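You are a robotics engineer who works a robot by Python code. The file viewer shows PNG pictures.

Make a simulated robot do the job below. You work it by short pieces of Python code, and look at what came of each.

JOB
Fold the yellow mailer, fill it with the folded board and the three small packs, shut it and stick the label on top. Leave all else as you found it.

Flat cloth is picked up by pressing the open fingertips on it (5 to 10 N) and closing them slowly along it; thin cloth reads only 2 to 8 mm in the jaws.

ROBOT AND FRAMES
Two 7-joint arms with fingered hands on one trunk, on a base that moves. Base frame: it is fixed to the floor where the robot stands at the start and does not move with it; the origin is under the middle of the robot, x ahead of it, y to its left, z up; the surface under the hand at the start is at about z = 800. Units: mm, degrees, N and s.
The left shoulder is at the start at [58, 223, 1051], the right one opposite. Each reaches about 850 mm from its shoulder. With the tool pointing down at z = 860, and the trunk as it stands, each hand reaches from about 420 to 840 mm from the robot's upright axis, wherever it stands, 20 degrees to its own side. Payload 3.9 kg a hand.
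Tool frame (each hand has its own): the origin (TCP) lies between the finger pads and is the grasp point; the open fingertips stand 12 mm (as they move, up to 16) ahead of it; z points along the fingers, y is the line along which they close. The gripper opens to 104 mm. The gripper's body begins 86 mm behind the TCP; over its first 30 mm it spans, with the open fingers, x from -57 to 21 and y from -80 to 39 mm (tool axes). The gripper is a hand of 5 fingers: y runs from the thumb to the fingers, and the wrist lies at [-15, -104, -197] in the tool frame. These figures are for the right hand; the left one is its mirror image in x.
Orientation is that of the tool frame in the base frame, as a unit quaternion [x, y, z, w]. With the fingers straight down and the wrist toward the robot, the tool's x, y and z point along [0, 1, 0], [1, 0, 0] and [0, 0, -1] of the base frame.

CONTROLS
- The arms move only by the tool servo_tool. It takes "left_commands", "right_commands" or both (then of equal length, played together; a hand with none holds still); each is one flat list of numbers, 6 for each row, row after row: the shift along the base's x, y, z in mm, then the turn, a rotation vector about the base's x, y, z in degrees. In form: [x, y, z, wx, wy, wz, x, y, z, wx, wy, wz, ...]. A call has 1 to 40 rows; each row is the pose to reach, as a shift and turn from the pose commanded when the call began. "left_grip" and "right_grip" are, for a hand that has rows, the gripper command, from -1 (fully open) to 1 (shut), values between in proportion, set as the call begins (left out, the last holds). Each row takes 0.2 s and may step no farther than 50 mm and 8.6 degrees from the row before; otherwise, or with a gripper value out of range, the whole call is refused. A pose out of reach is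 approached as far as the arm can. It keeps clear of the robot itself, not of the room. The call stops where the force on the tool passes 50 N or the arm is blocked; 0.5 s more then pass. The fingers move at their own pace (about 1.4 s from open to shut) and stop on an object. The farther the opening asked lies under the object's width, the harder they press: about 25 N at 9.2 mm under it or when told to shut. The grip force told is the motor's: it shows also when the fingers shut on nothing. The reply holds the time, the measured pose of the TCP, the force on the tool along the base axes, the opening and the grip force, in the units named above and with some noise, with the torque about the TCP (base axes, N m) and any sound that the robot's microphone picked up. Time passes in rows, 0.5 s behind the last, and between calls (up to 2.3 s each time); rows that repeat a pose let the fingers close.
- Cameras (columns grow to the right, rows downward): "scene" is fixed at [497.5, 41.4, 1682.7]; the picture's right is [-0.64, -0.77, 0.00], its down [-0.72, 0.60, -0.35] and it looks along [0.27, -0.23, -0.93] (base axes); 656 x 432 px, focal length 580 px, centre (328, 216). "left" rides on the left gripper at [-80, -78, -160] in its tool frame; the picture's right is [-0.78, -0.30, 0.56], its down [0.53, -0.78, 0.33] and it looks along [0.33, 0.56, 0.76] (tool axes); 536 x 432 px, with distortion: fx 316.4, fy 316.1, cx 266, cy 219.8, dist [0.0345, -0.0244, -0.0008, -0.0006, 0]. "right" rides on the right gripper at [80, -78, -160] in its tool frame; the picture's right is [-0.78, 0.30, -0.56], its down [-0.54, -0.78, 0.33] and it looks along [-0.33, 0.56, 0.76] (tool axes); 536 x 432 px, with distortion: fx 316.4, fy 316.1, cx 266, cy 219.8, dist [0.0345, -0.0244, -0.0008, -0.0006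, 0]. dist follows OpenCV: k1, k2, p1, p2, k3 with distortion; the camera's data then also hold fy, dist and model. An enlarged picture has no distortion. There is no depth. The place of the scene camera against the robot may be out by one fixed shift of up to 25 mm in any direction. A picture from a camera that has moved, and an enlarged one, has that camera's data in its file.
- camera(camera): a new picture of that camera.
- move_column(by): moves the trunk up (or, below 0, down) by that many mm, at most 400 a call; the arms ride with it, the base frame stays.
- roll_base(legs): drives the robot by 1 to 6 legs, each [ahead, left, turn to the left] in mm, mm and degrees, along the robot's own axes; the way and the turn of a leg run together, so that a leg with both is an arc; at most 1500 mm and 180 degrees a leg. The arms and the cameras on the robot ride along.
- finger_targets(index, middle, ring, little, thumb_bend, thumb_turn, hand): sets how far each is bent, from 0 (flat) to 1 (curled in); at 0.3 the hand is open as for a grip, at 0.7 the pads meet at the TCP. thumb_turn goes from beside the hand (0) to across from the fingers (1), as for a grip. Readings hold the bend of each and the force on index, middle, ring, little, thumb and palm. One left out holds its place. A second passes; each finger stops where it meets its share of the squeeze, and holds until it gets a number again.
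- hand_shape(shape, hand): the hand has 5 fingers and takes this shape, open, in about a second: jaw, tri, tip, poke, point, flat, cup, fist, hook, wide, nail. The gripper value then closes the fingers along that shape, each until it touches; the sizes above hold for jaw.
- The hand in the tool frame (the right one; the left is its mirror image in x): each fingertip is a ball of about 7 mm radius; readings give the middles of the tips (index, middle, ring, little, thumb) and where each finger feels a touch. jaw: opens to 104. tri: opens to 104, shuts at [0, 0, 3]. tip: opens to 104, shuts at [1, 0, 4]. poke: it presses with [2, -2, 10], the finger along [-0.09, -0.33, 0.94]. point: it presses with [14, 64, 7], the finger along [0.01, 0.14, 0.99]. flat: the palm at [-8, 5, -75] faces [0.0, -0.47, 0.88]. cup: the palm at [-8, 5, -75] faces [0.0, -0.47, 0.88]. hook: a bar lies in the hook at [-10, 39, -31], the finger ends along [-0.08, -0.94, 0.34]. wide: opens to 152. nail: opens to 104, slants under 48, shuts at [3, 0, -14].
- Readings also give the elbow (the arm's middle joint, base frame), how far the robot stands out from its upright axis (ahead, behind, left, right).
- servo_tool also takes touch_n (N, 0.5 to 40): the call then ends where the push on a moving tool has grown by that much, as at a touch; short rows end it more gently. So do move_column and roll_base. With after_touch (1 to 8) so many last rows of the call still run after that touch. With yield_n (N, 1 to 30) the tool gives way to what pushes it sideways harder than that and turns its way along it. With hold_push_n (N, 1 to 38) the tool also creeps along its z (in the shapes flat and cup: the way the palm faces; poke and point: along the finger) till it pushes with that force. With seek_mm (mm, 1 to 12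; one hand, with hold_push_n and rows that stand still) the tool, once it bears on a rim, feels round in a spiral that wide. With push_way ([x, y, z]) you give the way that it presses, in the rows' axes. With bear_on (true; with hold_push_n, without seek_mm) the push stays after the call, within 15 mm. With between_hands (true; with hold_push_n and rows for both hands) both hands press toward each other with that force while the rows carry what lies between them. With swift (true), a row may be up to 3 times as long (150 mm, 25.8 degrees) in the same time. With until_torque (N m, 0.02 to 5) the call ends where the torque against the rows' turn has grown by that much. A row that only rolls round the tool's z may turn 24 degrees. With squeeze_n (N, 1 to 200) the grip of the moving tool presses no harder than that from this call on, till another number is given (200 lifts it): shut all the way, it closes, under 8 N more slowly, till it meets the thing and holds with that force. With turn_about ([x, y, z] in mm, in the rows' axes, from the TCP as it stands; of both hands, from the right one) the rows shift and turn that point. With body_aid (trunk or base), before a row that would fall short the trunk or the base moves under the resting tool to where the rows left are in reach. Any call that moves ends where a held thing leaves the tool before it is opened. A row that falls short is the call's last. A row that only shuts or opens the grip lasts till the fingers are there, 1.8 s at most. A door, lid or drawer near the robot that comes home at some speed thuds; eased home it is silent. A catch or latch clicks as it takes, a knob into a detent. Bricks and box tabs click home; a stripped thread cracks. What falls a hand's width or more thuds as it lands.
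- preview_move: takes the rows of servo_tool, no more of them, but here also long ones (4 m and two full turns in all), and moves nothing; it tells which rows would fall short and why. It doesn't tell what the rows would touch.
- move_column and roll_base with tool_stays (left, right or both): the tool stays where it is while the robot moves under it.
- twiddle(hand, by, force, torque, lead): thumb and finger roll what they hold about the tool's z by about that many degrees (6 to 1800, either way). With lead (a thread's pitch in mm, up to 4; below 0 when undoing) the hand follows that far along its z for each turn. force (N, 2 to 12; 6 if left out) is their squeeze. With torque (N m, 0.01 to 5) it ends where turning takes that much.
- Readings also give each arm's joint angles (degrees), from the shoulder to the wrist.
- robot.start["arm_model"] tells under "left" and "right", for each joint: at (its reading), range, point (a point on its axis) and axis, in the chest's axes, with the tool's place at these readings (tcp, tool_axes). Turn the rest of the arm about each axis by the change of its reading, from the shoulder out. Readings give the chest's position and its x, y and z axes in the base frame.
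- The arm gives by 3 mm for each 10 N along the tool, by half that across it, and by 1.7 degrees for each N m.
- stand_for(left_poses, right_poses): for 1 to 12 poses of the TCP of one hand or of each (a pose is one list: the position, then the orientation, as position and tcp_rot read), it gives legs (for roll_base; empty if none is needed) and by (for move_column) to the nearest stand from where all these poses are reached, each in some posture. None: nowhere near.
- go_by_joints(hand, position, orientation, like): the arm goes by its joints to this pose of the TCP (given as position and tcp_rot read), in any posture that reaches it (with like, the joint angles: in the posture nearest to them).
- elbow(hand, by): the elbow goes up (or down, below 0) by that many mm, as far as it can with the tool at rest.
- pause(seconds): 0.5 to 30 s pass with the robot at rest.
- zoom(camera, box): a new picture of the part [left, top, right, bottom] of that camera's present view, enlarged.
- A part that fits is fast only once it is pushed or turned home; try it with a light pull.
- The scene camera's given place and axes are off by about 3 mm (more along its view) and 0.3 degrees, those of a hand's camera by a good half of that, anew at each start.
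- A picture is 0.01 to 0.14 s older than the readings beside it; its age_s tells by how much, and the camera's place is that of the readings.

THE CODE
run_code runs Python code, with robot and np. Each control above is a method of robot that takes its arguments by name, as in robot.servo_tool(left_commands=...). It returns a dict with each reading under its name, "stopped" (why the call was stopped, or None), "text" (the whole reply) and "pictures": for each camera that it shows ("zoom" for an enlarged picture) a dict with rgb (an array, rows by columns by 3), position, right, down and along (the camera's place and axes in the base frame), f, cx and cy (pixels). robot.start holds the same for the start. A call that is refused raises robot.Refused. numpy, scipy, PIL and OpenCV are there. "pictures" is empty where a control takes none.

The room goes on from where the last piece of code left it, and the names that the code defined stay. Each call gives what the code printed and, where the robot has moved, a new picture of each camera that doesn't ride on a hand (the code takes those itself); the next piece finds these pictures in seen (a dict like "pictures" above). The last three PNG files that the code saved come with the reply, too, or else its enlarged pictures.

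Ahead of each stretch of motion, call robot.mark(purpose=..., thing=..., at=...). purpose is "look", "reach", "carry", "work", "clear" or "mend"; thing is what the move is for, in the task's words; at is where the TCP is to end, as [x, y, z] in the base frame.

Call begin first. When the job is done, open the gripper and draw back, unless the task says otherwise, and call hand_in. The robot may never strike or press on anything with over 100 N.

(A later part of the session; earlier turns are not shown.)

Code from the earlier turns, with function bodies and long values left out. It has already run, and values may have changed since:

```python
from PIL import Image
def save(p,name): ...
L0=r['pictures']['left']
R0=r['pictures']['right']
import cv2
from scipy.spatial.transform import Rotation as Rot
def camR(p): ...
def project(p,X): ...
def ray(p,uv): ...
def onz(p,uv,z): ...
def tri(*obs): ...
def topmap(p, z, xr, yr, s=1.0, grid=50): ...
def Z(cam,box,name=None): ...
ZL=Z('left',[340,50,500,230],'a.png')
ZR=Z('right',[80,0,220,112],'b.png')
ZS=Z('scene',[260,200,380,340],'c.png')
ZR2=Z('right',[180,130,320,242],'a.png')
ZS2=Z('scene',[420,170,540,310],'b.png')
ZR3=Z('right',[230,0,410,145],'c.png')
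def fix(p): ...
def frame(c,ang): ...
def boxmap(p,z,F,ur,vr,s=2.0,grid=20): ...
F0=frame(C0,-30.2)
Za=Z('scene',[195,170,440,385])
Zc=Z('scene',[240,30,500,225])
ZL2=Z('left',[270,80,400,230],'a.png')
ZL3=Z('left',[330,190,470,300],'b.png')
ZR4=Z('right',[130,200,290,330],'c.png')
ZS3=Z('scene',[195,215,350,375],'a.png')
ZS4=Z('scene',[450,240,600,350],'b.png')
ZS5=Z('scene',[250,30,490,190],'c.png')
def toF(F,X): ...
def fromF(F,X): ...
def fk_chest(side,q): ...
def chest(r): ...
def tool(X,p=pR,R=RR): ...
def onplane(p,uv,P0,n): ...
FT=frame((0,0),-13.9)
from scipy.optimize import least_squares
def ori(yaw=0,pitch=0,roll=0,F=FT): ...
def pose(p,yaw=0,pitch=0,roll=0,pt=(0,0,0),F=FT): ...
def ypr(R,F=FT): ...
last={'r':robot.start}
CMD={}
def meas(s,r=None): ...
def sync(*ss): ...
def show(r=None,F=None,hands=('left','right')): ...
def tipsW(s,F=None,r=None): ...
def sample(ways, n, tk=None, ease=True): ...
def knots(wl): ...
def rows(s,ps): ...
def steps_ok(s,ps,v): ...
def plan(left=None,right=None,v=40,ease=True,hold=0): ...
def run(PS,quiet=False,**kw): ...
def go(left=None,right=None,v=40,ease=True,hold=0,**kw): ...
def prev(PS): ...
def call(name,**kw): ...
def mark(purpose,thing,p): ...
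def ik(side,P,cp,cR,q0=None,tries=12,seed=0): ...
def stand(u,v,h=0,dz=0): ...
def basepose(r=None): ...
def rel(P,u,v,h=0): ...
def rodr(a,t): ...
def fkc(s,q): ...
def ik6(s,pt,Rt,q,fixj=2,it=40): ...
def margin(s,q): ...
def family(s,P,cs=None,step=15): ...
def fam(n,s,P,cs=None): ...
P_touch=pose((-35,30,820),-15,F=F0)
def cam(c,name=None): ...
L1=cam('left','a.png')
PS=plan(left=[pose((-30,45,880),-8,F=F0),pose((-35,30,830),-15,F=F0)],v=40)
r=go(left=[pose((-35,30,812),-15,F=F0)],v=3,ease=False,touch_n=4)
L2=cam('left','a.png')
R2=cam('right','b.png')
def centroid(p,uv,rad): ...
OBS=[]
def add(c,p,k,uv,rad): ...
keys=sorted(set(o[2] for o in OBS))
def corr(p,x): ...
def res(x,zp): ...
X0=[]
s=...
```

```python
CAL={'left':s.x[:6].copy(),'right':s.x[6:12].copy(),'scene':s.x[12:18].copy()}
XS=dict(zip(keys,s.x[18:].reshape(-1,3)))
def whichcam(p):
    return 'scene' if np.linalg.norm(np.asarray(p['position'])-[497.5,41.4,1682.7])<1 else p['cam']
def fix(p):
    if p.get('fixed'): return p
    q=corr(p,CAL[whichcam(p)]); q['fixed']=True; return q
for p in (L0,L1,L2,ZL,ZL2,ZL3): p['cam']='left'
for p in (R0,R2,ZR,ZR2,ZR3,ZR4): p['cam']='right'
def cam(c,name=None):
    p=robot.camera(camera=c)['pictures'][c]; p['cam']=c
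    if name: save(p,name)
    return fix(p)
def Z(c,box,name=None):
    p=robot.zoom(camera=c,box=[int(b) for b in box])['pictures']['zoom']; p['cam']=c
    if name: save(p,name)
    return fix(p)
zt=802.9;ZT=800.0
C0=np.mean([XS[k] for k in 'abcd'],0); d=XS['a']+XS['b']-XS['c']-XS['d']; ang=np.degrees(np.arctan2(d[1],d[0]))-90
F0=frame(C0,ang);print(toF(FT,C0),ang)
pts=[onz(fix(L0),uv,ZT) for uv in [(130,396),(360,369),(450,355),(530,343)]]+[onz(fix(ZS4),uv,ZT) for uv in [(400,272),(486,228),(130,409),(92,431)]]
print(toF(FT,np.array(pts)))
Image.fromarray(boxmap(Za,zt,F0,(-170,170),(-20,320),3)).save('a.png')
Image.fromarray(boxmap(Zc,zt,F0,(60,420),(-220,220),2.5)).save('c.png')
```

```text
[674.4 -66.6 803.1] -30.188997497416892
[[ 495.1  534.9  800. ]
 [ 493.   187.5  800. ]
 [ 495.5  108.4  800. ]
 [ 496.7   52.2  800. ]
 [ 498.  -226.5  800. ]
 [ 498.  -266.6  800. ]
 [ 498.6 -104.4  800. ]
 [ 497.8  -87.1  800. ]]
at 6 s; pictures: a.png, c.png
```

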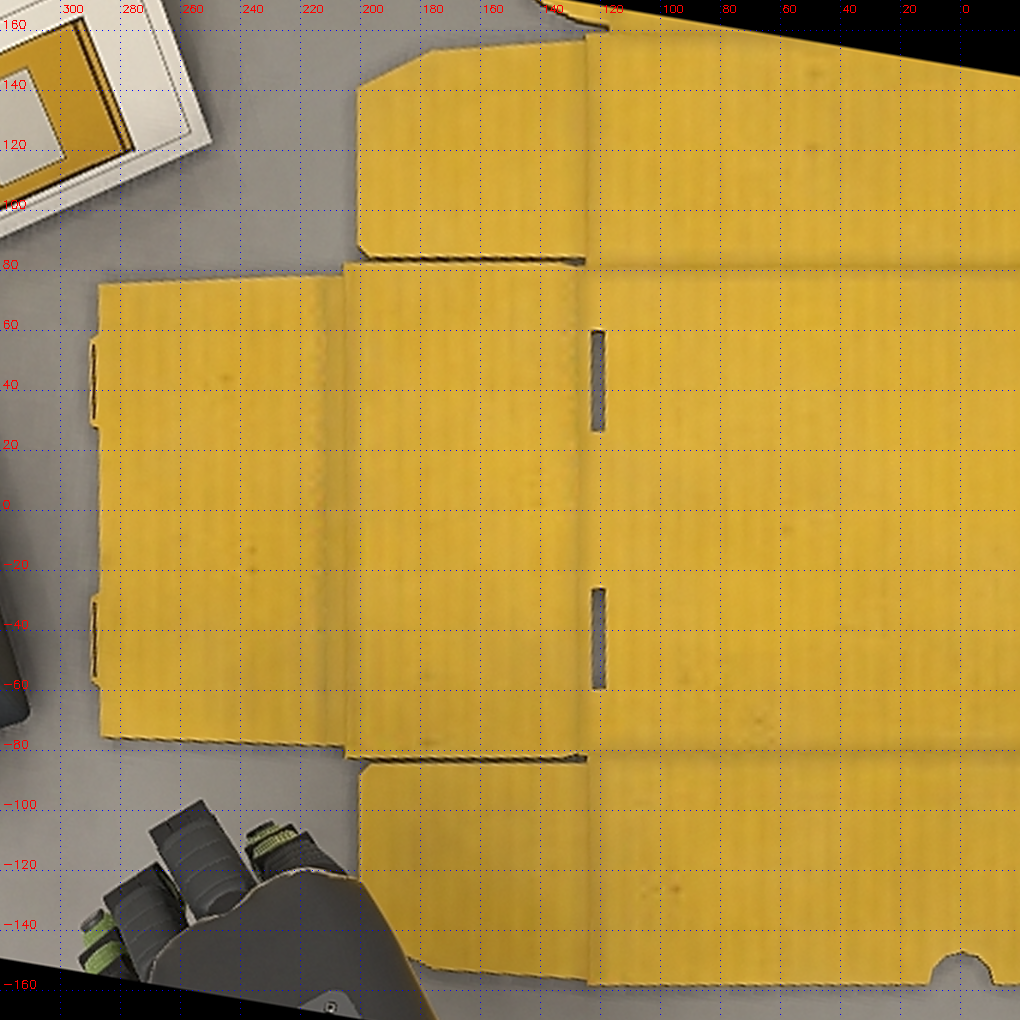

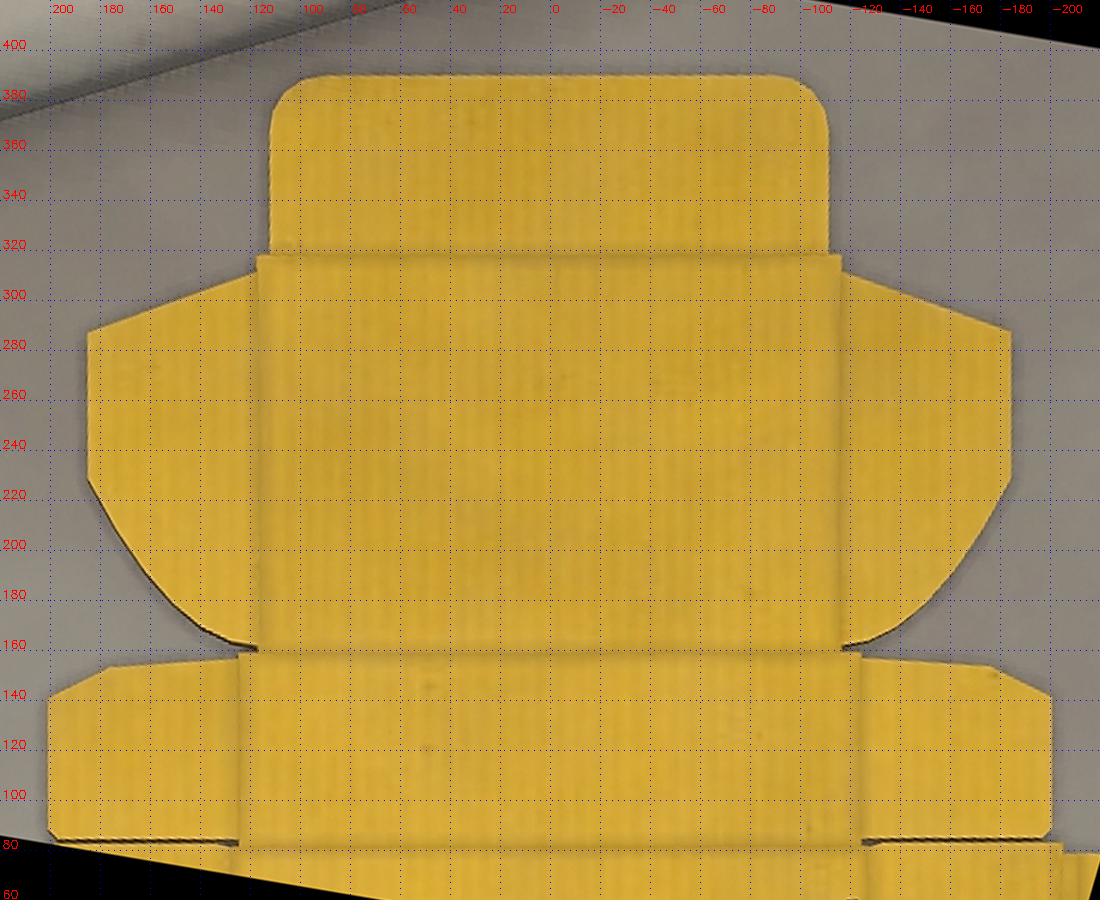

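```python
pL=toF(F0,meas('left')[0]);print(pL)
F1=frame(fromF(FT,(552,-70,0)),-13.8)
mark('work','yellow mailer',pose((pL[0],pL[1],812),-15,F=F1))
r=go(left=[pose((pL[0],pL[1],813),-15,-0.8,F=F0)],hold=3,hold_push_n=8)
z=meas('left')[0][2]
ways=[]
for t in (0.33,0.66,1):
    Ft=frame(F0[0]+(F1[0]-F0[0])*t,ang+(-13.8-ang)*t); ways.append(pose((pL[0],pL[1],z),-15,-0.8,F=Ft))
r=go(left=ways,v=12,hold_push_n=8,bear_on=True)
```

```text
[-41.8  28.6 814.2]
t 7.3 stopped: None
left [641.5 -27.2 812.2] ypr [-31.4  -1.3   0.2] F [0.4 0.8 6.2] w 103.8 jaw ff [0.0, 5.8, 0.0, 0.0, 1.3, 0.0] q [75, 5, -60, 79, 48, -72, 16]
  > left_mean force: [0.05, 0.39, 5.07]
  > left_touch: [-, [8.6, 62.4, 12.0], -, -, [0.0, -59.7, 8.2]]
  > right_mean force: [-0.34, -0.08, -0.11]
t 10.8 stopped: None
left [511.9 -40.8 811.3] ypr [-14.5  -1.7  -0.3] F [ 3.9 -0.1  7.9] w 103.8 jaw ff [0.1, 13.3, 0.0, 0.0, 0.1, 0.0] q [66, 9, -64, 112, 30, -94, 50]
  > left_touch: [-, [10.9, 61.7, 11.2], -, -, -]
at 11 s; pictures: scene
```

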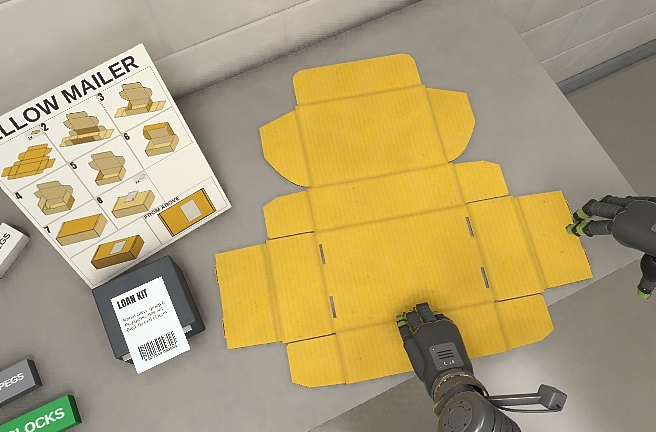

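```python
SLOT={'a':(43,121),'b':(-43,121),'c':(43,-121),'d':(-43,-121)}
def fit2d(src,dst):
    src=np.array(src,float);dst=np.array(dst,float);a=src-src.mean(0);b=dst-dst.mean(0)
    th=np.arctan2((a[:,0]*b[:,1]-a[:,1]*b[:,0]).sum(),(a*b).sum());R=np.array([[np.cos(th),-np.sin(th)],[np.sin(th),np.cos(th)]])
    c=dst.mean(0)-R@src.mean(0);return frame(c,np.degrees(th)),np.degrees(th),np.linalg.norm(src@R.T+c-dst,axis=1)
def loc_slots(p,uvs,rad=25):
    src=[SLOT[k] for k in uvs];dst=[onz(p,centroid(p,uv,rad),zt)[:2] for uv in uvs.values()]
    F,a,e=fit2d(src,dst);print('centre T',toF(FT,F[0])[:2],'angle to table',round(a+13.9,2),'err',e);return F
S1=cam('scene')
FB=loc_slots(S1,{'a':(322,254),'b':(332,307),'c':(470,226),'d':(485,277)},16)
print(tipsW('left',FB))
R3=cam('right','a.png')
uv=project(R3,fromF(FB,tipsW('left',FB)[1]));print(uv)
Z('right',[max(uv[0]-50,0),max(uv[1]-50,0),uv[0]+50,uv[1]+30],'b.png')
Z('left',[190,160,290,250],'c.png')
```

```text
centre T [652.8 -64.8] angle to table -14.85 err [0.  0.2 0.2 0.2]
[[ -84.6  -18.   810. ]
 [ -82.7   -1.6  809.6]
 [ -82.3   15.7  813.4]
 [ -86.7   31.1  831.8]
 [-201.   -13.6  807.5]]
[31.1 92.4]
at 11 s; pictures: a.png, b.png, c.png
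```

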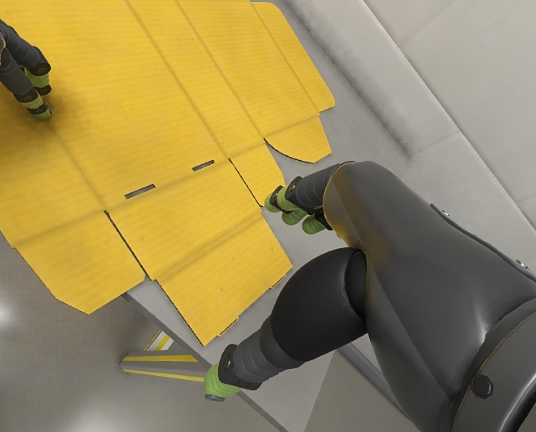

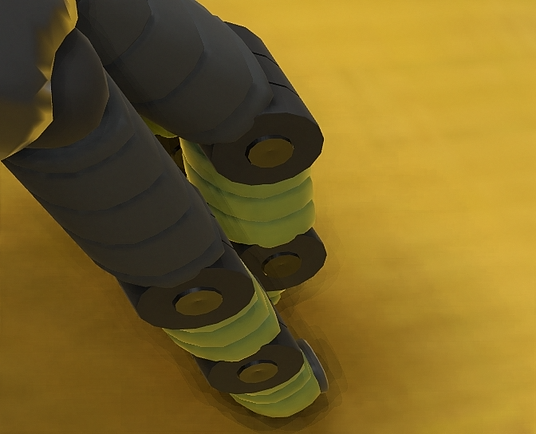

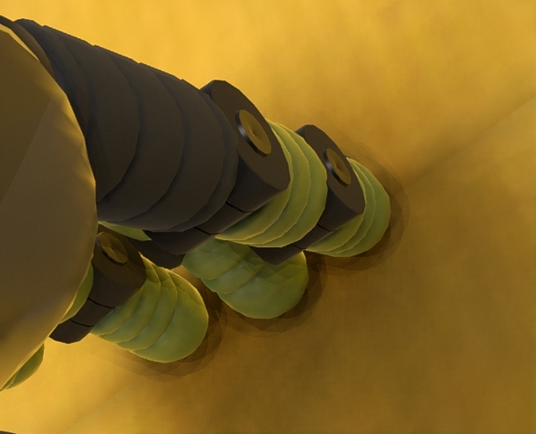

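```python
pt=(-2.5,0,3)
def PL(F,z): return pose((-30,25,z),-15,-1.0,12,pt=pt,F=F)
fam('a','left',PL(FB,810));fam('b','left',PL(F1,810))
mark('mend','yellow mailer',PL(FB,810))
p,R=CMD['left']
PS=plan(left=[(p+[6,-3,14],R),PL(FB,822),PL(FB,813)],v=22)
run(PS)
r=go(left=[PL(FB,809)],hold=4,hold_push_n=8)
print(tipsW('left',FB))
```

```text
a left q3 ok: [-135, -120, -105, -90, -75, -60, -45, -30] best (31, [94, 8, -90, 84, 52, -64, 37], [368, 259, 1017])
b left q3 ok: [-135, -120, -105, -90, -75, -60, -45] best (28, [107, 5, -105, 107, 52, -76, 78], [371, 248, 1089])
t 13.6 stopped: None
left [629.  -32.3 814.1] ypr [-29.6   0.4  12.3] F [0.7 1.1 2.3] w 103.7 jaw ff [1.1, 1.4, 0.1, 0.0, 0.0, 0.1] q [76, 3, -66, 84, 37, -79, 22]
  > left_touch: [[-7.0, 58.0, 8.0], [7.1, 62.3, 12.1], -, -, -]
t 14.9 stopped: None
left [628.5 -32.4 811.6] ypr [-29.7  -0.5  12.4] F [-2.9  0.2  7.6] w 103.2 jaw ff [1.8, 5.9, 0.0, 0.0, 0.7, 0.0] q [76, 4, -66, 84, 36, -78, 22]
  > left_mean force: [-2.47, 1.16, 8.36]
  > left_touch: [[-7.4, 59.3, 8.0], [6.2, 60.9, 11.1], -, -, [-2.0, -59.8, 10.0]]
  > right_mean force: [-0.1, -0.03, 0.18]
[[ 23.9   4.8 807.2]
 [ 28.8  20.9 811.1]
 [ 33.4  36.3 818.6]
 [ 32.5  47.8 840.1]
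 [-89.8  40.4 808.8]]
at 15 s; pictures: scene
```

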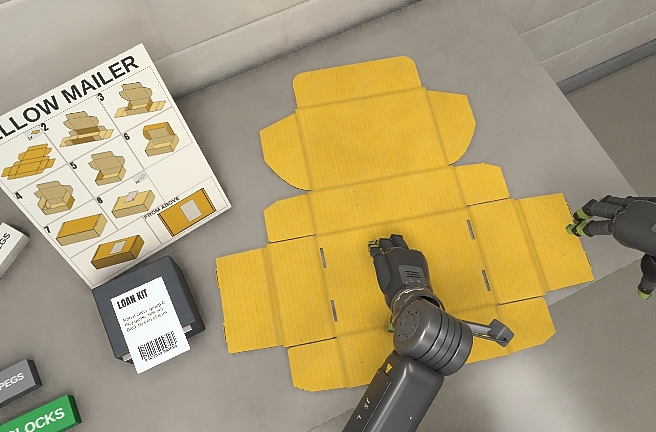

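```python
def PL(F,z): return pose((-30,25,z),-15,0,3,pt=pt,F=F)
go(left=[PL(FB,821)],v=15,quiet=True)
r=call('hand_shape',shape='tip',hand='left');print(r['left_fingertips'])
r=go(left=[PL(FB,810)],v=8,quiet=True)
r=go(left=[PL(FB,808)],hold=4,hold_push_n=7)
print(tipsW('left',FB),r['left_fingertips'])
S1=cam('scene')
FB2=loc_slots(S1,{'a':(323,257),'b':(333,310),'c':(472,229),'d':(486,280)},16)
```

```text
[[-1.6, 57.6, 3.0], [8.9, -4.3, -42.0], [26.0, -7.2, -52.4], [37.1, -9.5, -53.7], [-0.6, -60.0, 2.3]]
t 19.6 stopped: None
left [631.8 -29.7 810.9] ypr [-30.    0.3   2.6] F [-1.3  0.2  7.1] w 96.9 tip ff [5.6, 0.0, 0.0, 0.0, 1.6, 0.0] q [74, 4, -61, 81, 44, -76, 19]
  > left_mean force: [-1.34, 0.06, 6.87]
  > left_touch: [[-0.3, 57.3, 7.2], -, -, -, [0.5, -60.4, 6.9]]
  > right_mean force: [0.11, -0.38, 0.12]
[[ 26.9  13.4 808.9]
 [-29.9  35.3 857.8]
 [-30.4  53.1 867.7]
 [-28.5  62.6 874. ]
 [-88.   44.2 810.6]] [[0.0, 58.2, 1.7], [8.5, -2.6, -46.6], [26.0, -7.8, -55.6], [35.9, -8.5, -61.5], [-0.3, -60.8, 0.6]]
centre T [647.4 -63.8] angle to table -14.59 err [0.1 0.2 0.3 0.3]
at 20 s; pictures: scene
```

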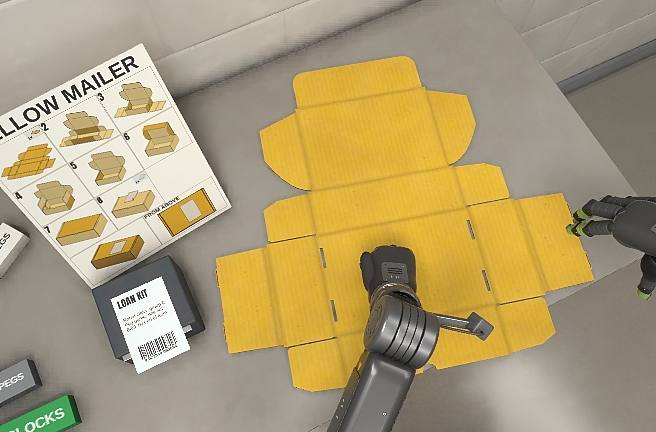

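```python
FB=FB2
def angF(F): return np.degrees(np.arctan2(F[1][1,0],F[1][0,0]))
pL=toF(FB,meas('left')[0]);a0=angF(FB);yl=ypr(meas('left')[1],FB);print(pL,yl)
ways=[]
for t,ta in ((0.1,0.05),(0.4,0.5),(0.75,1),(1,1)):
    Ft=frame(FB[0]+(F1[0]-FB[0])*t,a0+(-13.8-a0)*ta); ways.append(pose(pL,yl[0],-1.0,2.6,F=Ft))
mark('work','yellow mailer',ways[-1])
r=go(left=ways,v=10,hold_push_n=7,bear_on=True)
```

```text
[-23.7  29.1 810.9] [-15.5   0.3   2.6]
t 23.3 stopped: None
left [529.2 -40.  811.7] ypr [-15.3  -0.4   2.5] F [2.5 0.2 6.5] w 85.4 tip ff [1.2, 0.0, 0.0, 0.0, 5.1, 0.0] q [67, 7, -64, 107, 30, -95, 46]
  > left_touch: [[-0.9, 59.7, 7.3], -, -, -, [-5.1, -58.8, 9.3]]
at 24 s; pictures: scene
```

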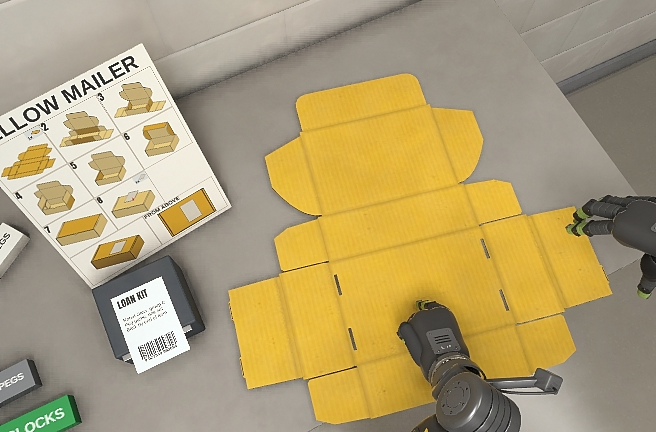

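```python
S1=cam('scene')
FB=loc_slots(S1,{'a':(338,285),'b':(352,339),'c':(486,249),'d':(505,300)},16)
print(tipsW('left',FB),last['r']['left_fingertips'])
R3=cam('right','a.png');L3=cam('left','b.png')
```

```text
centre T [602.6 -68.6] angle to table -11.6 err [0.1 0.2 0.4 0.4]
[[ -17.8    9.9  810.1]
 [ -80.2   19.8  858.6]
 [ -84.3   37.2  868.3]
 [ -84.5   46.8  874.7]
 [-131.6   15.4  809.6]] [[0.5, 59.9, 2.1], [8.5, -2.6, -46.6], [26.0, -7.8, -55.6], [35.9, -8.5, -61.5], [-1.3, -54.0, 1.6]]
at 27 s; pictures: a.png, b.png
```

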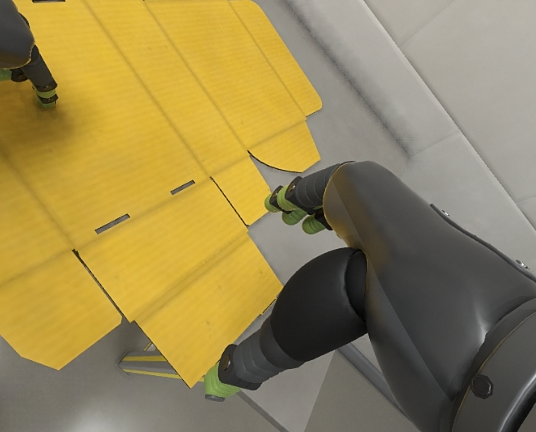

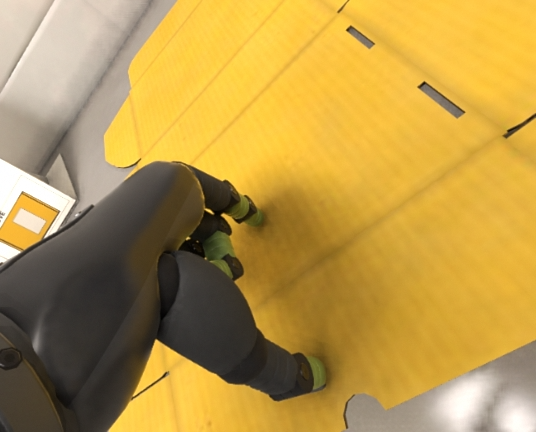

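```python
def standnow(du=0,dv=0,dh=0):
    cp,cR=chest(last['r']); bp,bR=basepose(); Rz=Rot.from_euler('z',dh,degrees=True).as_matrix()
    return Rz@(cp-bp)+bp+bR@np.array([du,dv,0]),Rz@cR
tipN=(3,27,-8)
for du in (0,30,50):
    cs=standnow(du); print('du',du)
    for n,P in [('scoop',pose((308,-150,808),-20,15,pt=tipN,F=FB)),('scoop0',pose((308,-150,808),-10,0,pt=tipN,F=FB)),('top',pose((90,-150,1020),10,-15,pt=tipN,F=FB)),('over',pose((-60,-150,965),30,-20,pt=tipN,F=FB))]:
        fam(n,'right',P,cs)
    fam('hold','left',CMD['left'],cs)
```

```text
du 0
scoop right q3 ok: [] best None
scoop0 right q3 ok: [-135, -120, -105, -90, -75, -60, -45, -30, -15, 0] best (50, [94, 36, -90, 52, 57, -64, 60], [474, -379, 1025])
top right q3 ok: [-135, -120, -105, -90, -75, -60, -45, -30] best (22, [145, 63, -120, 122, 62, -74, 77], [352, -519, 1162])
over right q3 ok: [] best (-10, [158, 82, -135, 154, 51, -68, 75], [282, -577, 1093])
hold left q3 ok: [-135, -120, -105, -90, -75, -60, -45] best (36, [92, 13, -90, 107, 47, -77, 68], [357, 288, 1009])
du 30
scoop right q3 ok: [-135, -120, -105, -90, -75, -60, -45, -30, -15, 0] best (38, [102, 31, -105, 40, 83, -70, 58], [512, -345, 1058])
scoop0 right q3 ok: [-135, -120, -105, -90, -75, -60, -45, -30, -15, 0] best (48, [94, 42, -90, 64, 54, -67, 66], [490, -406, 1026])
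top right q3 ok: [-135, -120, -105, -90, -75, -60, -45, -30] best (16, [148, 66, -120, 128, 63, -77, 78], [366, -526, 1155])
over right q3 ok: [] best (-15, [163, 88, -135, 159, 54, -73, 73], [295, -578, 1069])
hold left q3 ok: [-135, -120, -105, -90, -75, -60, -45] best (32, [107, 11, -105, 112, 53, -69, 83], [391, 284, 1088])
du 50
scoop right q3 ok: [-135, -120, -105, -90, -75, -60, -45, -30, -15, 0] best (42, [103, 37, -105, 51, 81, -71, 63], [522, -371, 1063])
scoop0 right q3 ok: [-135, -120, -105, -90, -75, -60, -45, -30, -15, 0] best (47, [94, 46, -90, 71, 53, -68, 69], [499, -420, 1026])
top right q3 ok: [-135, -120, -105, -90, -75, -60, -45, -30] best (13, [150, 68, -120, 131, 64, -79, 78], [376, -529, 1149])
over right q3 ok: [] best (-19, [166, 92, -135, 163, 57, -77, 71], [305, -577, 1049])
hold left q3 ok: [-135, -120, -105, -90, -75, -60, -45] best (28, [107, 10, -105, 116, 52, -71, 87], [412, 285, 1089])
at 27 s; pictures: none, as the robot has not moved
```

```python
mark('reach','yellow mailer',pose((320,-150,850),-15,F=FB))
r=call('hand_shape',shape='hook',hand='right');print(r['right_fingertips'],r['right_bend']);show()
Rh=cam('right','a.png')
Zh1=Z('right',[215,185,335,285],'b.png')
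Zh2=Z('scene',[560,180,656,290],'c.png')
```

```text
[[7.6, 34.0, -16.4], [-10.9, 39.5, -9.9], [-28.7, 33.1, -14.2], [-46.6, 25.6, -28.3], [48.7, 48.8, -42.0]] [0.58, 0.5, 0.55, 0.63, 0.74, 0.14]
t 28.7 stopped: None
left [529.7 -40.7 812.8] ypr [-15.5  -0.8   2.6] F [ 3.  -0.6  7.3] w 85.4 tip ff [4.1, 0.0, 0.0, 0.0, 4.0, 0.0] q [67, 7, -64, 107, 30, -95, 46]
right [ 514.4 -276.   954.3] ypr [13.7  0.2  0.2] F [-0.4 -0.2  0.6] w 39.8 hook ff [0.0, 0.0, 0.0, 0.1, 0.0, 0.0] q [16, 118, 4, 136, 87, -53, 55]
  > left_touch: [[-3.8, 55.1, 9.6], -, -, -, [-5.7, -60.1, 9.1]]
at 31 s; pictures: scene, a.png, b.png, c.png
```

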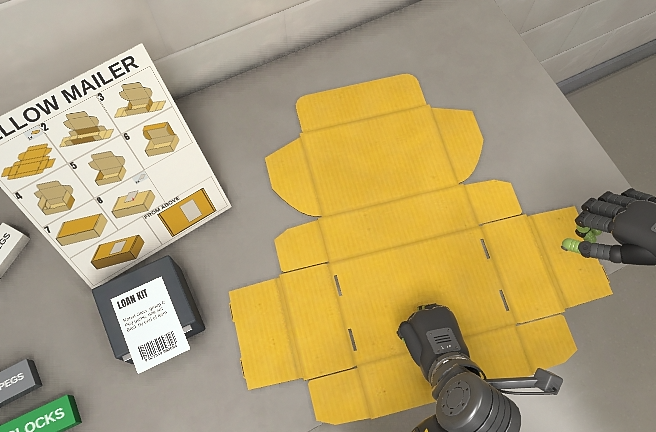

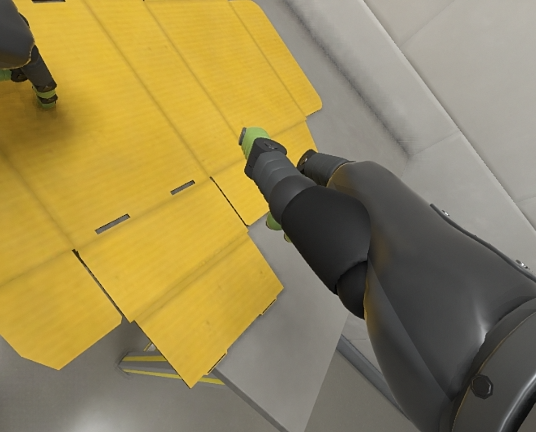

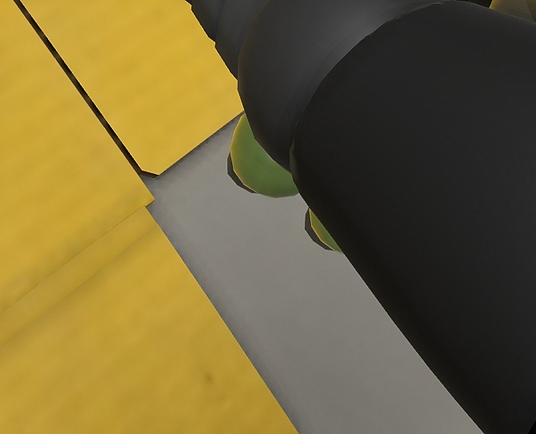

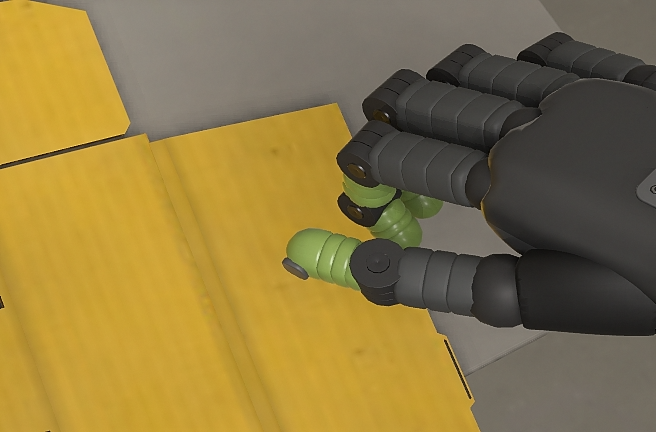

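```python
r=call('finger_targets',hand='right',index=0.0,ring=0.0,little=0.0,thumb_bend=0.15,thumb_turn=0.75);print(r['right_fingertips'],r['right_bend']);show()
Rh=cam('right','a.png')
Zh1=Z('right',[215,165,335,265],'b.png')
Zh2=Z('scene',[540,170,656,300],'c.png')
```

```text
[[9.9, 73.6, -12.5], [-10.1, 37.0, -9.9], [-30.9, 72.8, -12.4], [-52.2, 56.1, -27.1], [60.7, -68.3, -18.1]] [0.21, 0.52, 0.21, 0.32, 0.26, 0.57]
t 34.8 stopped: None
left [529.6 -40.8 812.9] ypr [-15.5  -0.8   2.6] F [1.8 0.7 8.1] w 85.0 tip ff [4.6, 0.1, 0.1, 0.0, 3.3, 0.0] q [67, 7, -64, 107, 30, -95, 46]
right [ 513.2 -276.   956.5] ypr [13.7  0.2  0.2] F [ 0.2  0.1 -0.2] w 135.9 fingers ff [0.1, 0.0, 0.1, 0.1, 0.0, 0.0] q [16, 118, 5, 136, 88, -53, 56]
  > left_mean force: [2.0, -0.39, 7.82]
  > left_touch: [[-3.0, 53.6, 9.8], -, -, -, [-6.4, -59.8, 9.1]]
  > right_mean force: [0.08, -0.24, 0.13]
at 37 s; pictures: scene, a.png, b.png, c.png
```

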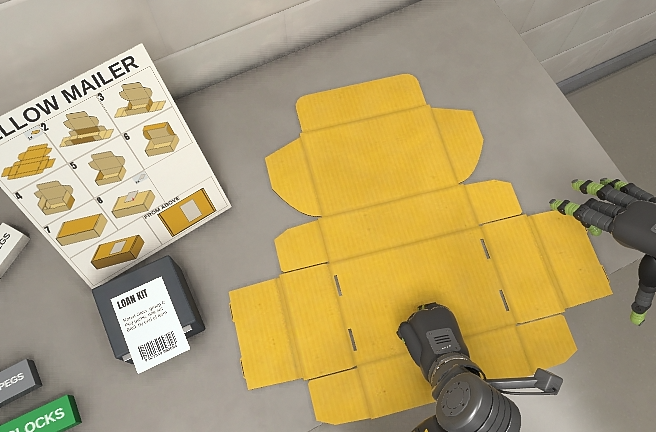

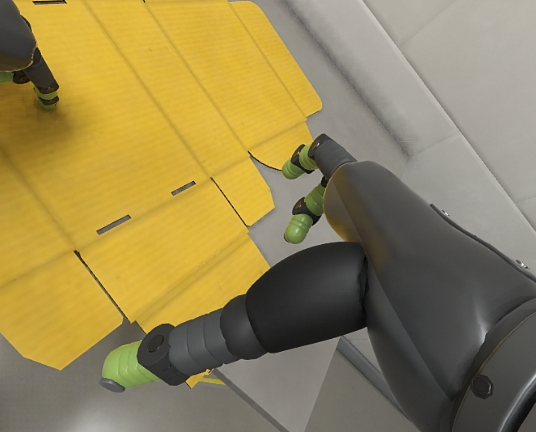

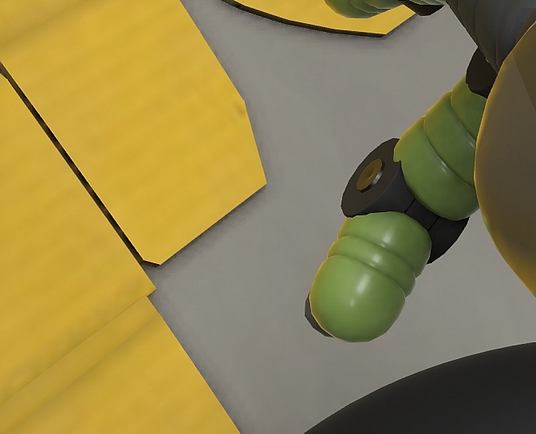

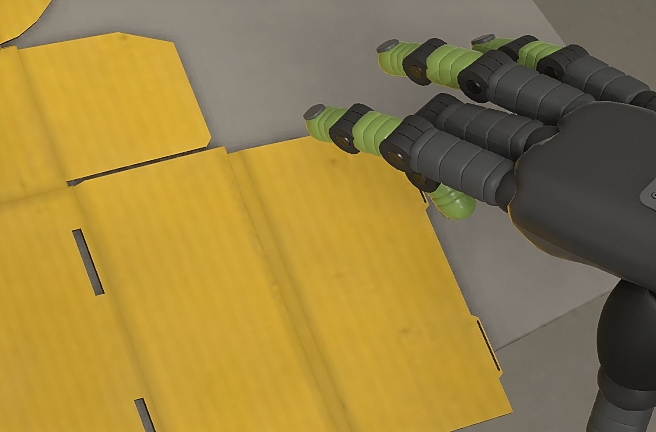

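```python
ptM=(-10.3,37,-9.9)
nrm=np.array([0.943,-0.333,0]);E0=np.array([298.6,-152,0])
def PM(p,yaw=-19.4,pitch=0,roll=0,F=None): return pose(p,yaw,pitch,roll,pt=ptM,F=F or FB)
Ppre=PM(E0+12*nrm+[0,0,890]);Pdn=PM(E0+12*nrm+[0,0,808])
f=family('right',Ppre);print([x for x in f if x[1][2] in(-105,-90)]);fam('dn','right',Pdn)
like=[x for x in f if x[1][2]==-105][0][1]
mark('reach','yellow mailer',Pdn)
r=call('go_by_joints',hand='right',position=Ppre[0].tolist(),orientation=Rot.from_matrix(Ppre[1]).as_quat().tolist(),like=like)
sync();show();print(r['right_fingertips'],r['right_bend'],r['chest position'])
```

```text
[(42, [108, 31, -105, 49, 68, -71, 68], [481, -351, 1089]), (39, [102, 31, -90, 49, 57, -76, 66], [482, -354, 1064])]
dn right q3 ok: [-135, -120, -105, -90, -75, -60, -45, -30, -15, 0] best (46, [94, 31, -90, 48, 54, -69, 70], [482, -351, 1023])
t 41.1 stopped: None
left [526.8 -41.1 812.8] ypr [-15.3  -1.3   2.6] F [-1.1  0.2  8.3] w 91.7 tip ff [6.9, 0.0, 0.0, 0.0, 1.1, 0.0] q [66, 7, -64, 108, 29, -95, 47]
right [ 848.6 -257.3  881.5] ypr [-31.2   0.2   0.2] F [-0.2  0.9 -0.5] w 156.6 fingers ff [0.0, 0.0, 0.0, 0.0, 0.0, 0.0] q [108, 31, -106, 50, 69, -71, 69]
  > left_touch: [[-3.5, 53.8, 11.0], -, -, -, [0.1, -60.3, 8.0]]
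[[12.4, 96.0, -25.2], [-10.9, 37.4, -9.7], [-31.3, 97.0, -24.4], [-55.5, 74.7, -36.2], [38.7, -72.3, -9.1]] [0.0, 0.52, 0.0, 0.01, 0.24, 0.73] [57.5, -82.4, 1058.6]
at 41 s; pictures: scene
```

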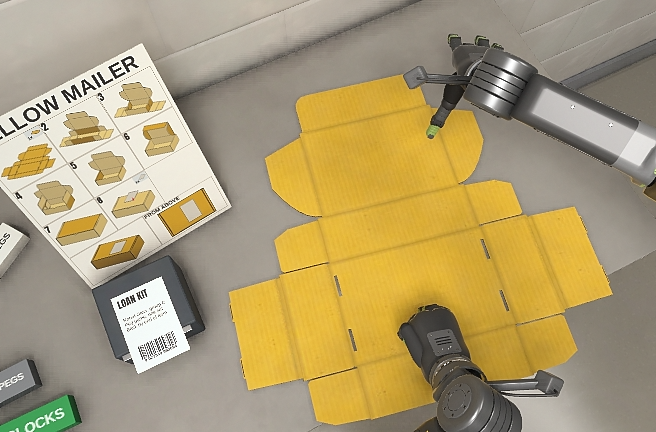

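```python
R4=cam('right','a.png')
Image.fromarray(boxmap(R4,zt,FB,(200,400),(-240,-40),4,grid=20)).save('b.png')
ptM=(-10.9,37.4,-9.7)
Pdn=PM(E0+12*nrm+[0,0,815],pitch=4);fam('dn','right',Pdn)
```

```text
dn right q3 ok: [-135, -120, -105, -90, -75, -60, -45, -30, -15, 0] best (41, [101, 29, -105, 43, 71, -65, 67], [487, -339, 1055])
at 43 s; pictures: a.png, b.png
```

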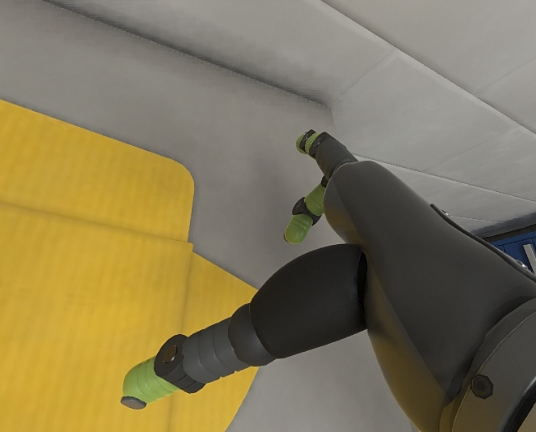

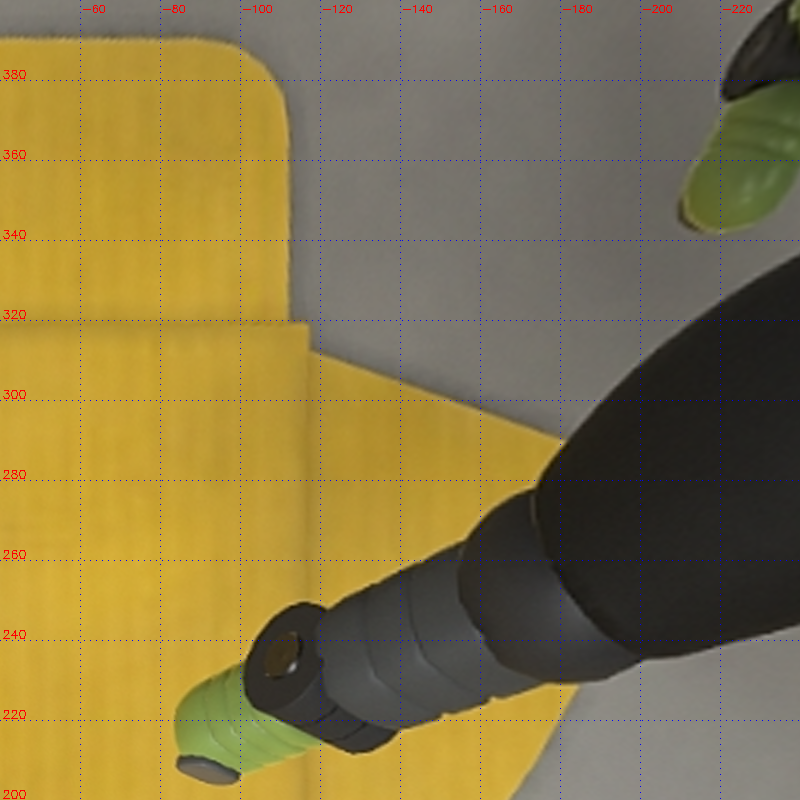

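```python
E0=np.array([303.8,-142,0])
go(right=[PM(E0+12*nrm+[0,0,816],pitch=4)],v=30,quiet=True)
r=go(right=[PM(E0+12*nrm+[0,0,804],pitch=4)],v=1.5,ease=False,touch_n=1.5)
print(tipsW('right',FB))
```

```text
t 49.2 stopped: stopped in row 7 (right hand): the force on the tool changed by as much as was asked; the commanded pose now lies on the row's line, as far along as the tool got
right [ 855.6 -244.2  798.3] ypr [-30.9   3.7  -0.3] F [ 0.8 -0.5  1.1] w 156.6 fingers ff [0.0, 0.6, 0.1, 0.0, 0.1, 0.0] q [100, 26, -106, 39, 72, -65, 66]
  > left_touch: [[-2.7, 53.2, 9.4], -, -, -, [-6.6, -62.7, 7.8]]
  > right_touch: [-, [-10.1, 36.7, -2.8], -, -, -]
[[ 379.2 -141.6  817.1]
 [ 315.4 -143.9  805.6]
 [ 365.7 -183.1  816.5]
 [ 337.4 -198.8  829.9]
 [ 228.4  -60.9  811.9]]
at 49 s; pictures: scene
```

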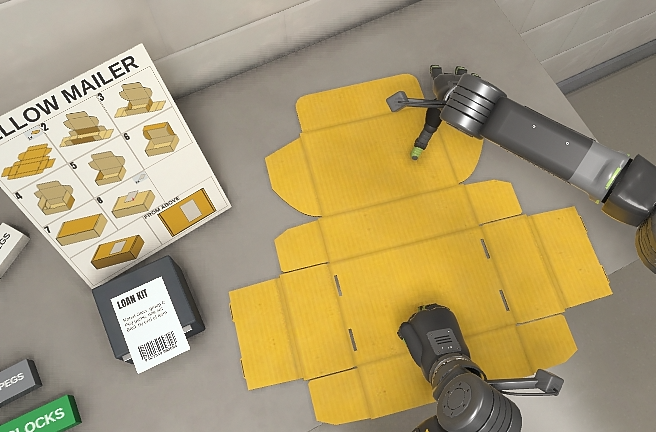

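```python
Z('right',[255,190,345,262],'a.png')
print(last['r']['text'])
```

```text
time: 49.2
left_position: [501.9, -166.6, 812.7]
left_tcp_rot: [0.863, 0.505, 0.025, -0.005]
left_ft_force: [0.0, 0.2, 7.1]
left_still pressing with: 7
left_ft_torque: [-0.08, -0.1, -0.04]
left_width: 86.3
left_grip_force: 0.0
left_shape: tip
left_bend: [0.36, 0.93, 0.95, 0.96, 0.38, 0.97]
left_finger forces: [4.6, 0.0, 0.1, 0.0, 2.0, 0.0]
left_fingertips: [[-0.5, 50.6, 5.2], [8.5, -2.6, -46.6], [26.0, -7.8, -55.6], [35.9, -8.5, -61.5], [-1.3, -55.7, 1.7]]
left_touch: [[-2.7, 53.2, 9.4], -, -, -, [-6.6, -62.7, 7.8]]
left_joint angles: [66.9, 6.9, -64.2, 107.7, 29.3, -95.1, 46.7]
left_elbow: [375.2, 162.2, 881.1]
right_position: [771.9, -442.6, 798.3]
right_tcp_rot: [0.923, 0.384, -0.015, -0.029]
right_ft_force: [0.7, -0.7, 1.1]
right_ft_torque: [-0.03, -0.04, 0.0]
right_width: 156.6
right_grip_force: 0.3
right_shape: fingers
right_bend: [0.0, 0.53, 0.0, 0.01, 0.24, 0.74]
right_finger forces: [0.0, 0.6, 0.1, 0.0, 0.1, 0.0]
right_fingertips: [[12.4, 96.0, -25.2], [-10.9, 37.4, -9.7], [-31.3, 97.0, -24.4], [-55.5, 74.7, -36.2], [38.7, -72.3, -9.1]]
right_touch: [-, [-10.1, 36.7, -2.8], -, -, -]
right_joint angles: [100.4, 25.6, -105.8, 38.7, 71.9, -64.8, 66.0]
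right_elbow: [399.0, -431.3, 1046.8]
right joints allow a turn about the tool's z of: [20.0, -60.0]
trunk travel left (down, up): [-174.0, 217.0]
robot x, y, heading: [37.5, -82.3, -0.1]
stands out: [825.0, 424.0, 313.0, 464.0]
chest position: [59.1, -82.5, 1055.7]
chest axes: [[0.9855, -0.0015, -0.1695], [0.0017, 1.0, 0.001], [0.1695, -0.0013, 0.9855]]
stopped in row 7 (right hand): the force on the tool changed by as much as was asked; the commanded pose now lies on the row's line, as far along as the tool got
at 51 s; pictures: a.png
```

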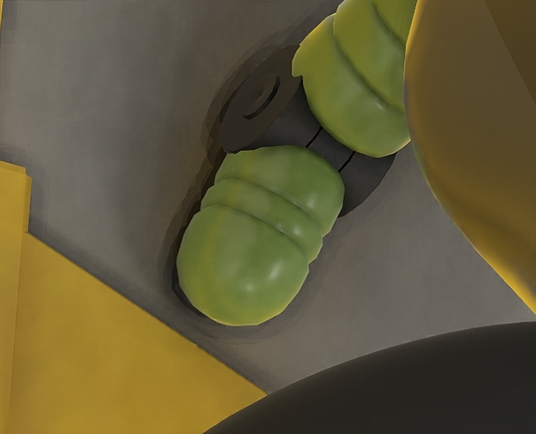

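```python
mark('work','yellow mailer',PM(E0-4*nrm+[0,0,805.5],pitch=4))
r=go(right=[PM(E0-3*nrm+[0,0,805.2],pitch=4)],v=1.5,ease=False,touch_n=3.5)
print(tipsW('right',FB),r['right_fingertips'][1])
Z('right',[255,190,345,262],'a.png')
```

```text
t 54.1 stopped: stopped in row 9 (right hand): the force on the tool changed by as much as was asked; the commanded pose now lies on the row's line, as far along as the tool got
right [ 846.  -240.3  800.1] ypr [-30.9   3.8  -0.2] F [ 2.  -1.5  2.2] w 156.7 fingers ff [0.0, 2.8, 0.0, 0.0, 0.0, 0.1] q [101, 28, -106, 44, 70, -66, 69]
  > left_touch: [[-3.7, 52.8, 10.9], -, -, -, [-5.6, -61.8, 7.8]]
  > right_touch: [-, [-10.6, 35.2, -5.2], -, -, -]
[[ 369.  -139.7  818.9]
 [ 306.7 -142.7  807.7]
 [ 355.5 -181.3  818.1]
 [ 327.2 -197.   831.4]
 [ 218.2  -59.   813.9]] [-11.0, 39.0, -10.2]
at 55 s; pictures: scene, a.png
```

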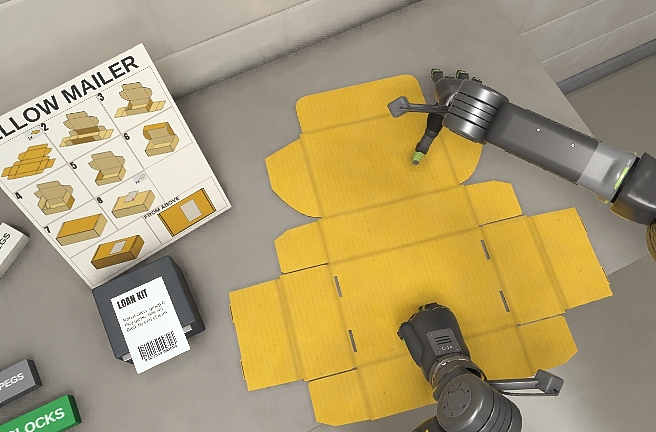

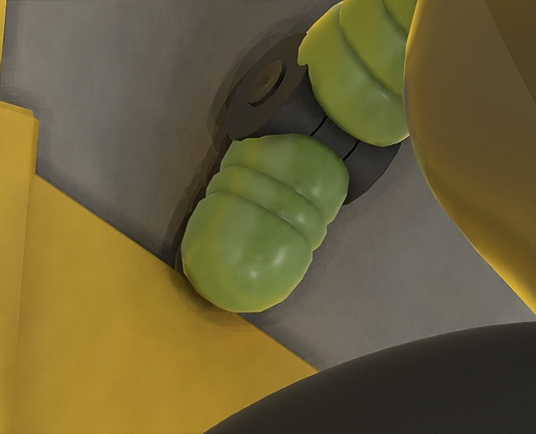

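```python
p,R=CMD['right'];n3=FB[1]@nrm
r=go(right=[(p-1.0*n3+[0,0,4],R),(p-2.2*n3+[0,0,12],R),(p-3.5*n3+[0,0,25],R)],v=4)
print(tipsW('right',FB)[1],r['right_fingertips'][1])
Z('right',[240,170,360,266],'a.png')
```

```text
t 59.0 stopped: None
right [ 844.1 -238.9  822.6] ypr [-31.    3.9  -0.1] F [-0.6  0.7 -0.9] w 156.7 fingers ff [0.1, 0.0, 0.1, 0.0, 0.0, 0.0] q [103, 29, -105, 46, 71, -68, 69]
  > left_touch: [[-3.7, 53.1, 10.8], -, -, -, [-0.1, -59.1, 8.2]]
[ 302.6 -140.5  830.3] [-10.4, 36.8, -10.2]
at 60 s; pictures: scene, a.png
```

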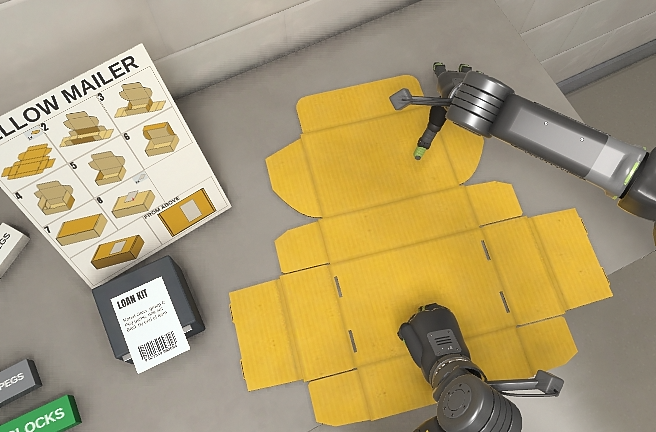

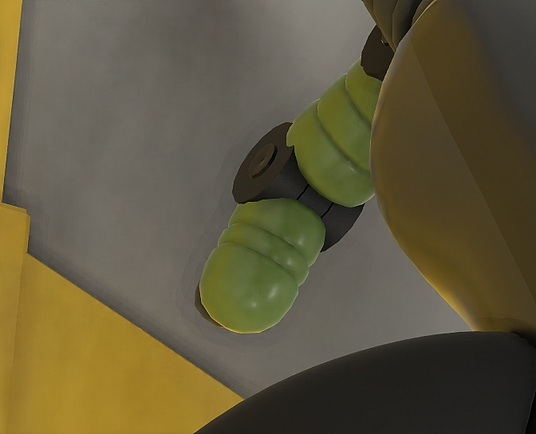

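```python
S1=cam('scene')
FB=loc_slots(S1,{'a':(338,285),'b':(352,339),'c':(486,249),'d':(505,300)},16)
mark('mend','yellow mailer',PM(E0+13*nrm+[0,0,809],pitch=2))
r=call('finger_targets',hand='right',thumb_turn=0.4)
go(right=[PM(E0+13*nrm+[0,0,822],pitch=2),PM(E0+13*nrm+[0,0,808.5],pitch=2)],v=10)
print(last['r']['right_fingertips'])
mark('work','yellow mailer',meas('left'))
sync('left');p,R=CMD['left'];th=np.array(last['r']['left_fingertips'][4]);c=p+R@th
Rn=Rot.from_rotvec(R[:,0]*np.radians(-5.5)).as_matrix()@R
print(ypr(Rn,FB))
r=go(left=[(c-Rn@th,Rn)],v=6,hold=5,hold_push_n=10,bear_on=True)
print(tipsW('left',FB))
Z('right',[240,170,360,266],'a.png');cam('left','b.png')
```

```text
centre T [600.4 -68. ] angle to table -11.65 err [0.1 0.2 0.3 0.4]
t 65.2 stopped: None
right [ 854.9 -248.2  799.5] ypr [-30.9   2.4   0.1] F [0.2 0.3 0. ] w 159.8 fingers ff [0.0, 0.0, 0.0, 0.0, 0.0, 0.0] q [100, 28, -105, 42, 69, -64, 69]
  > left_touch: [[-1.8, 55.4, 9.7], -, -, -, [-3.7, -59.8, 9.6]]
[[12.4, 96.0, -25.2], [-10.4, 36.8, -10.2], [-31.3, 97.0, -24.4], [-55.5, 74.7, -36.2], [81.9, -62.8, -35.8]]
[-4.1 -6.1  2.7]
t 67.4 stopped: None
left [528.  -40.4 812.3] ypr [-15.6  -5.4   2.7] F [-0.5  1.  10.2] w 91.4 tip ff [1.3, 0.1, 0.2, 0.1, 8.7, 0.0] q [65, 9, -65, 111, 25, -93, 48]
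  > left_mean force: [0.45, 0.52, 8.85]
  > left_touch: [[0.1, 55.8, 9.3], -, -, -, [-3.4, -62.0, 7.9]]
  > right_mean force: [0.0, -0.13, -0.16]
[[ -19.5    8.5  814.6]
 [ -83.    19.1  858.8]
 [ -87.9   36.6  868.1]
 [ -88.6   46.2  874.3]
 [-132.8   14.   805.4]]
at 69 s; pictures: scene, a.png, b.png
```

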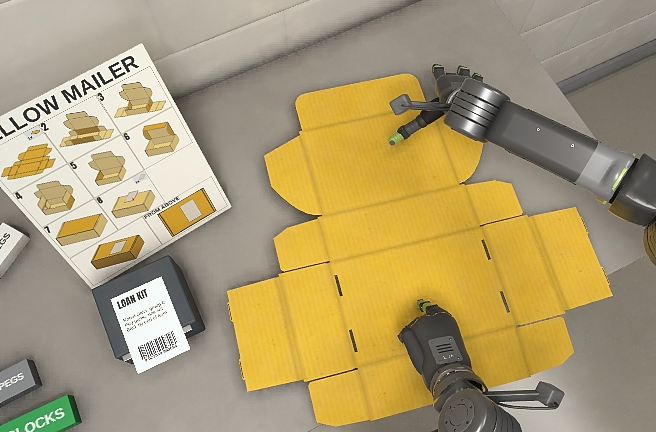

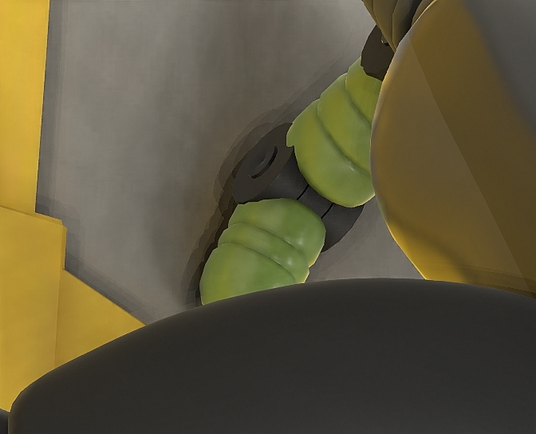

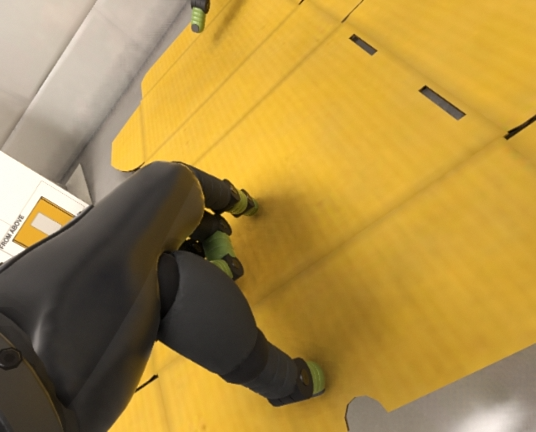

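```python
Zr=Z('right',[200,170,320,266],'a.png')
Zs=Z('scene',[250,60,490,230],'b.png')
Rr=cam('right','c.png')
```

```text
at 72 s; pictures: a.png, b.png, c.png
```

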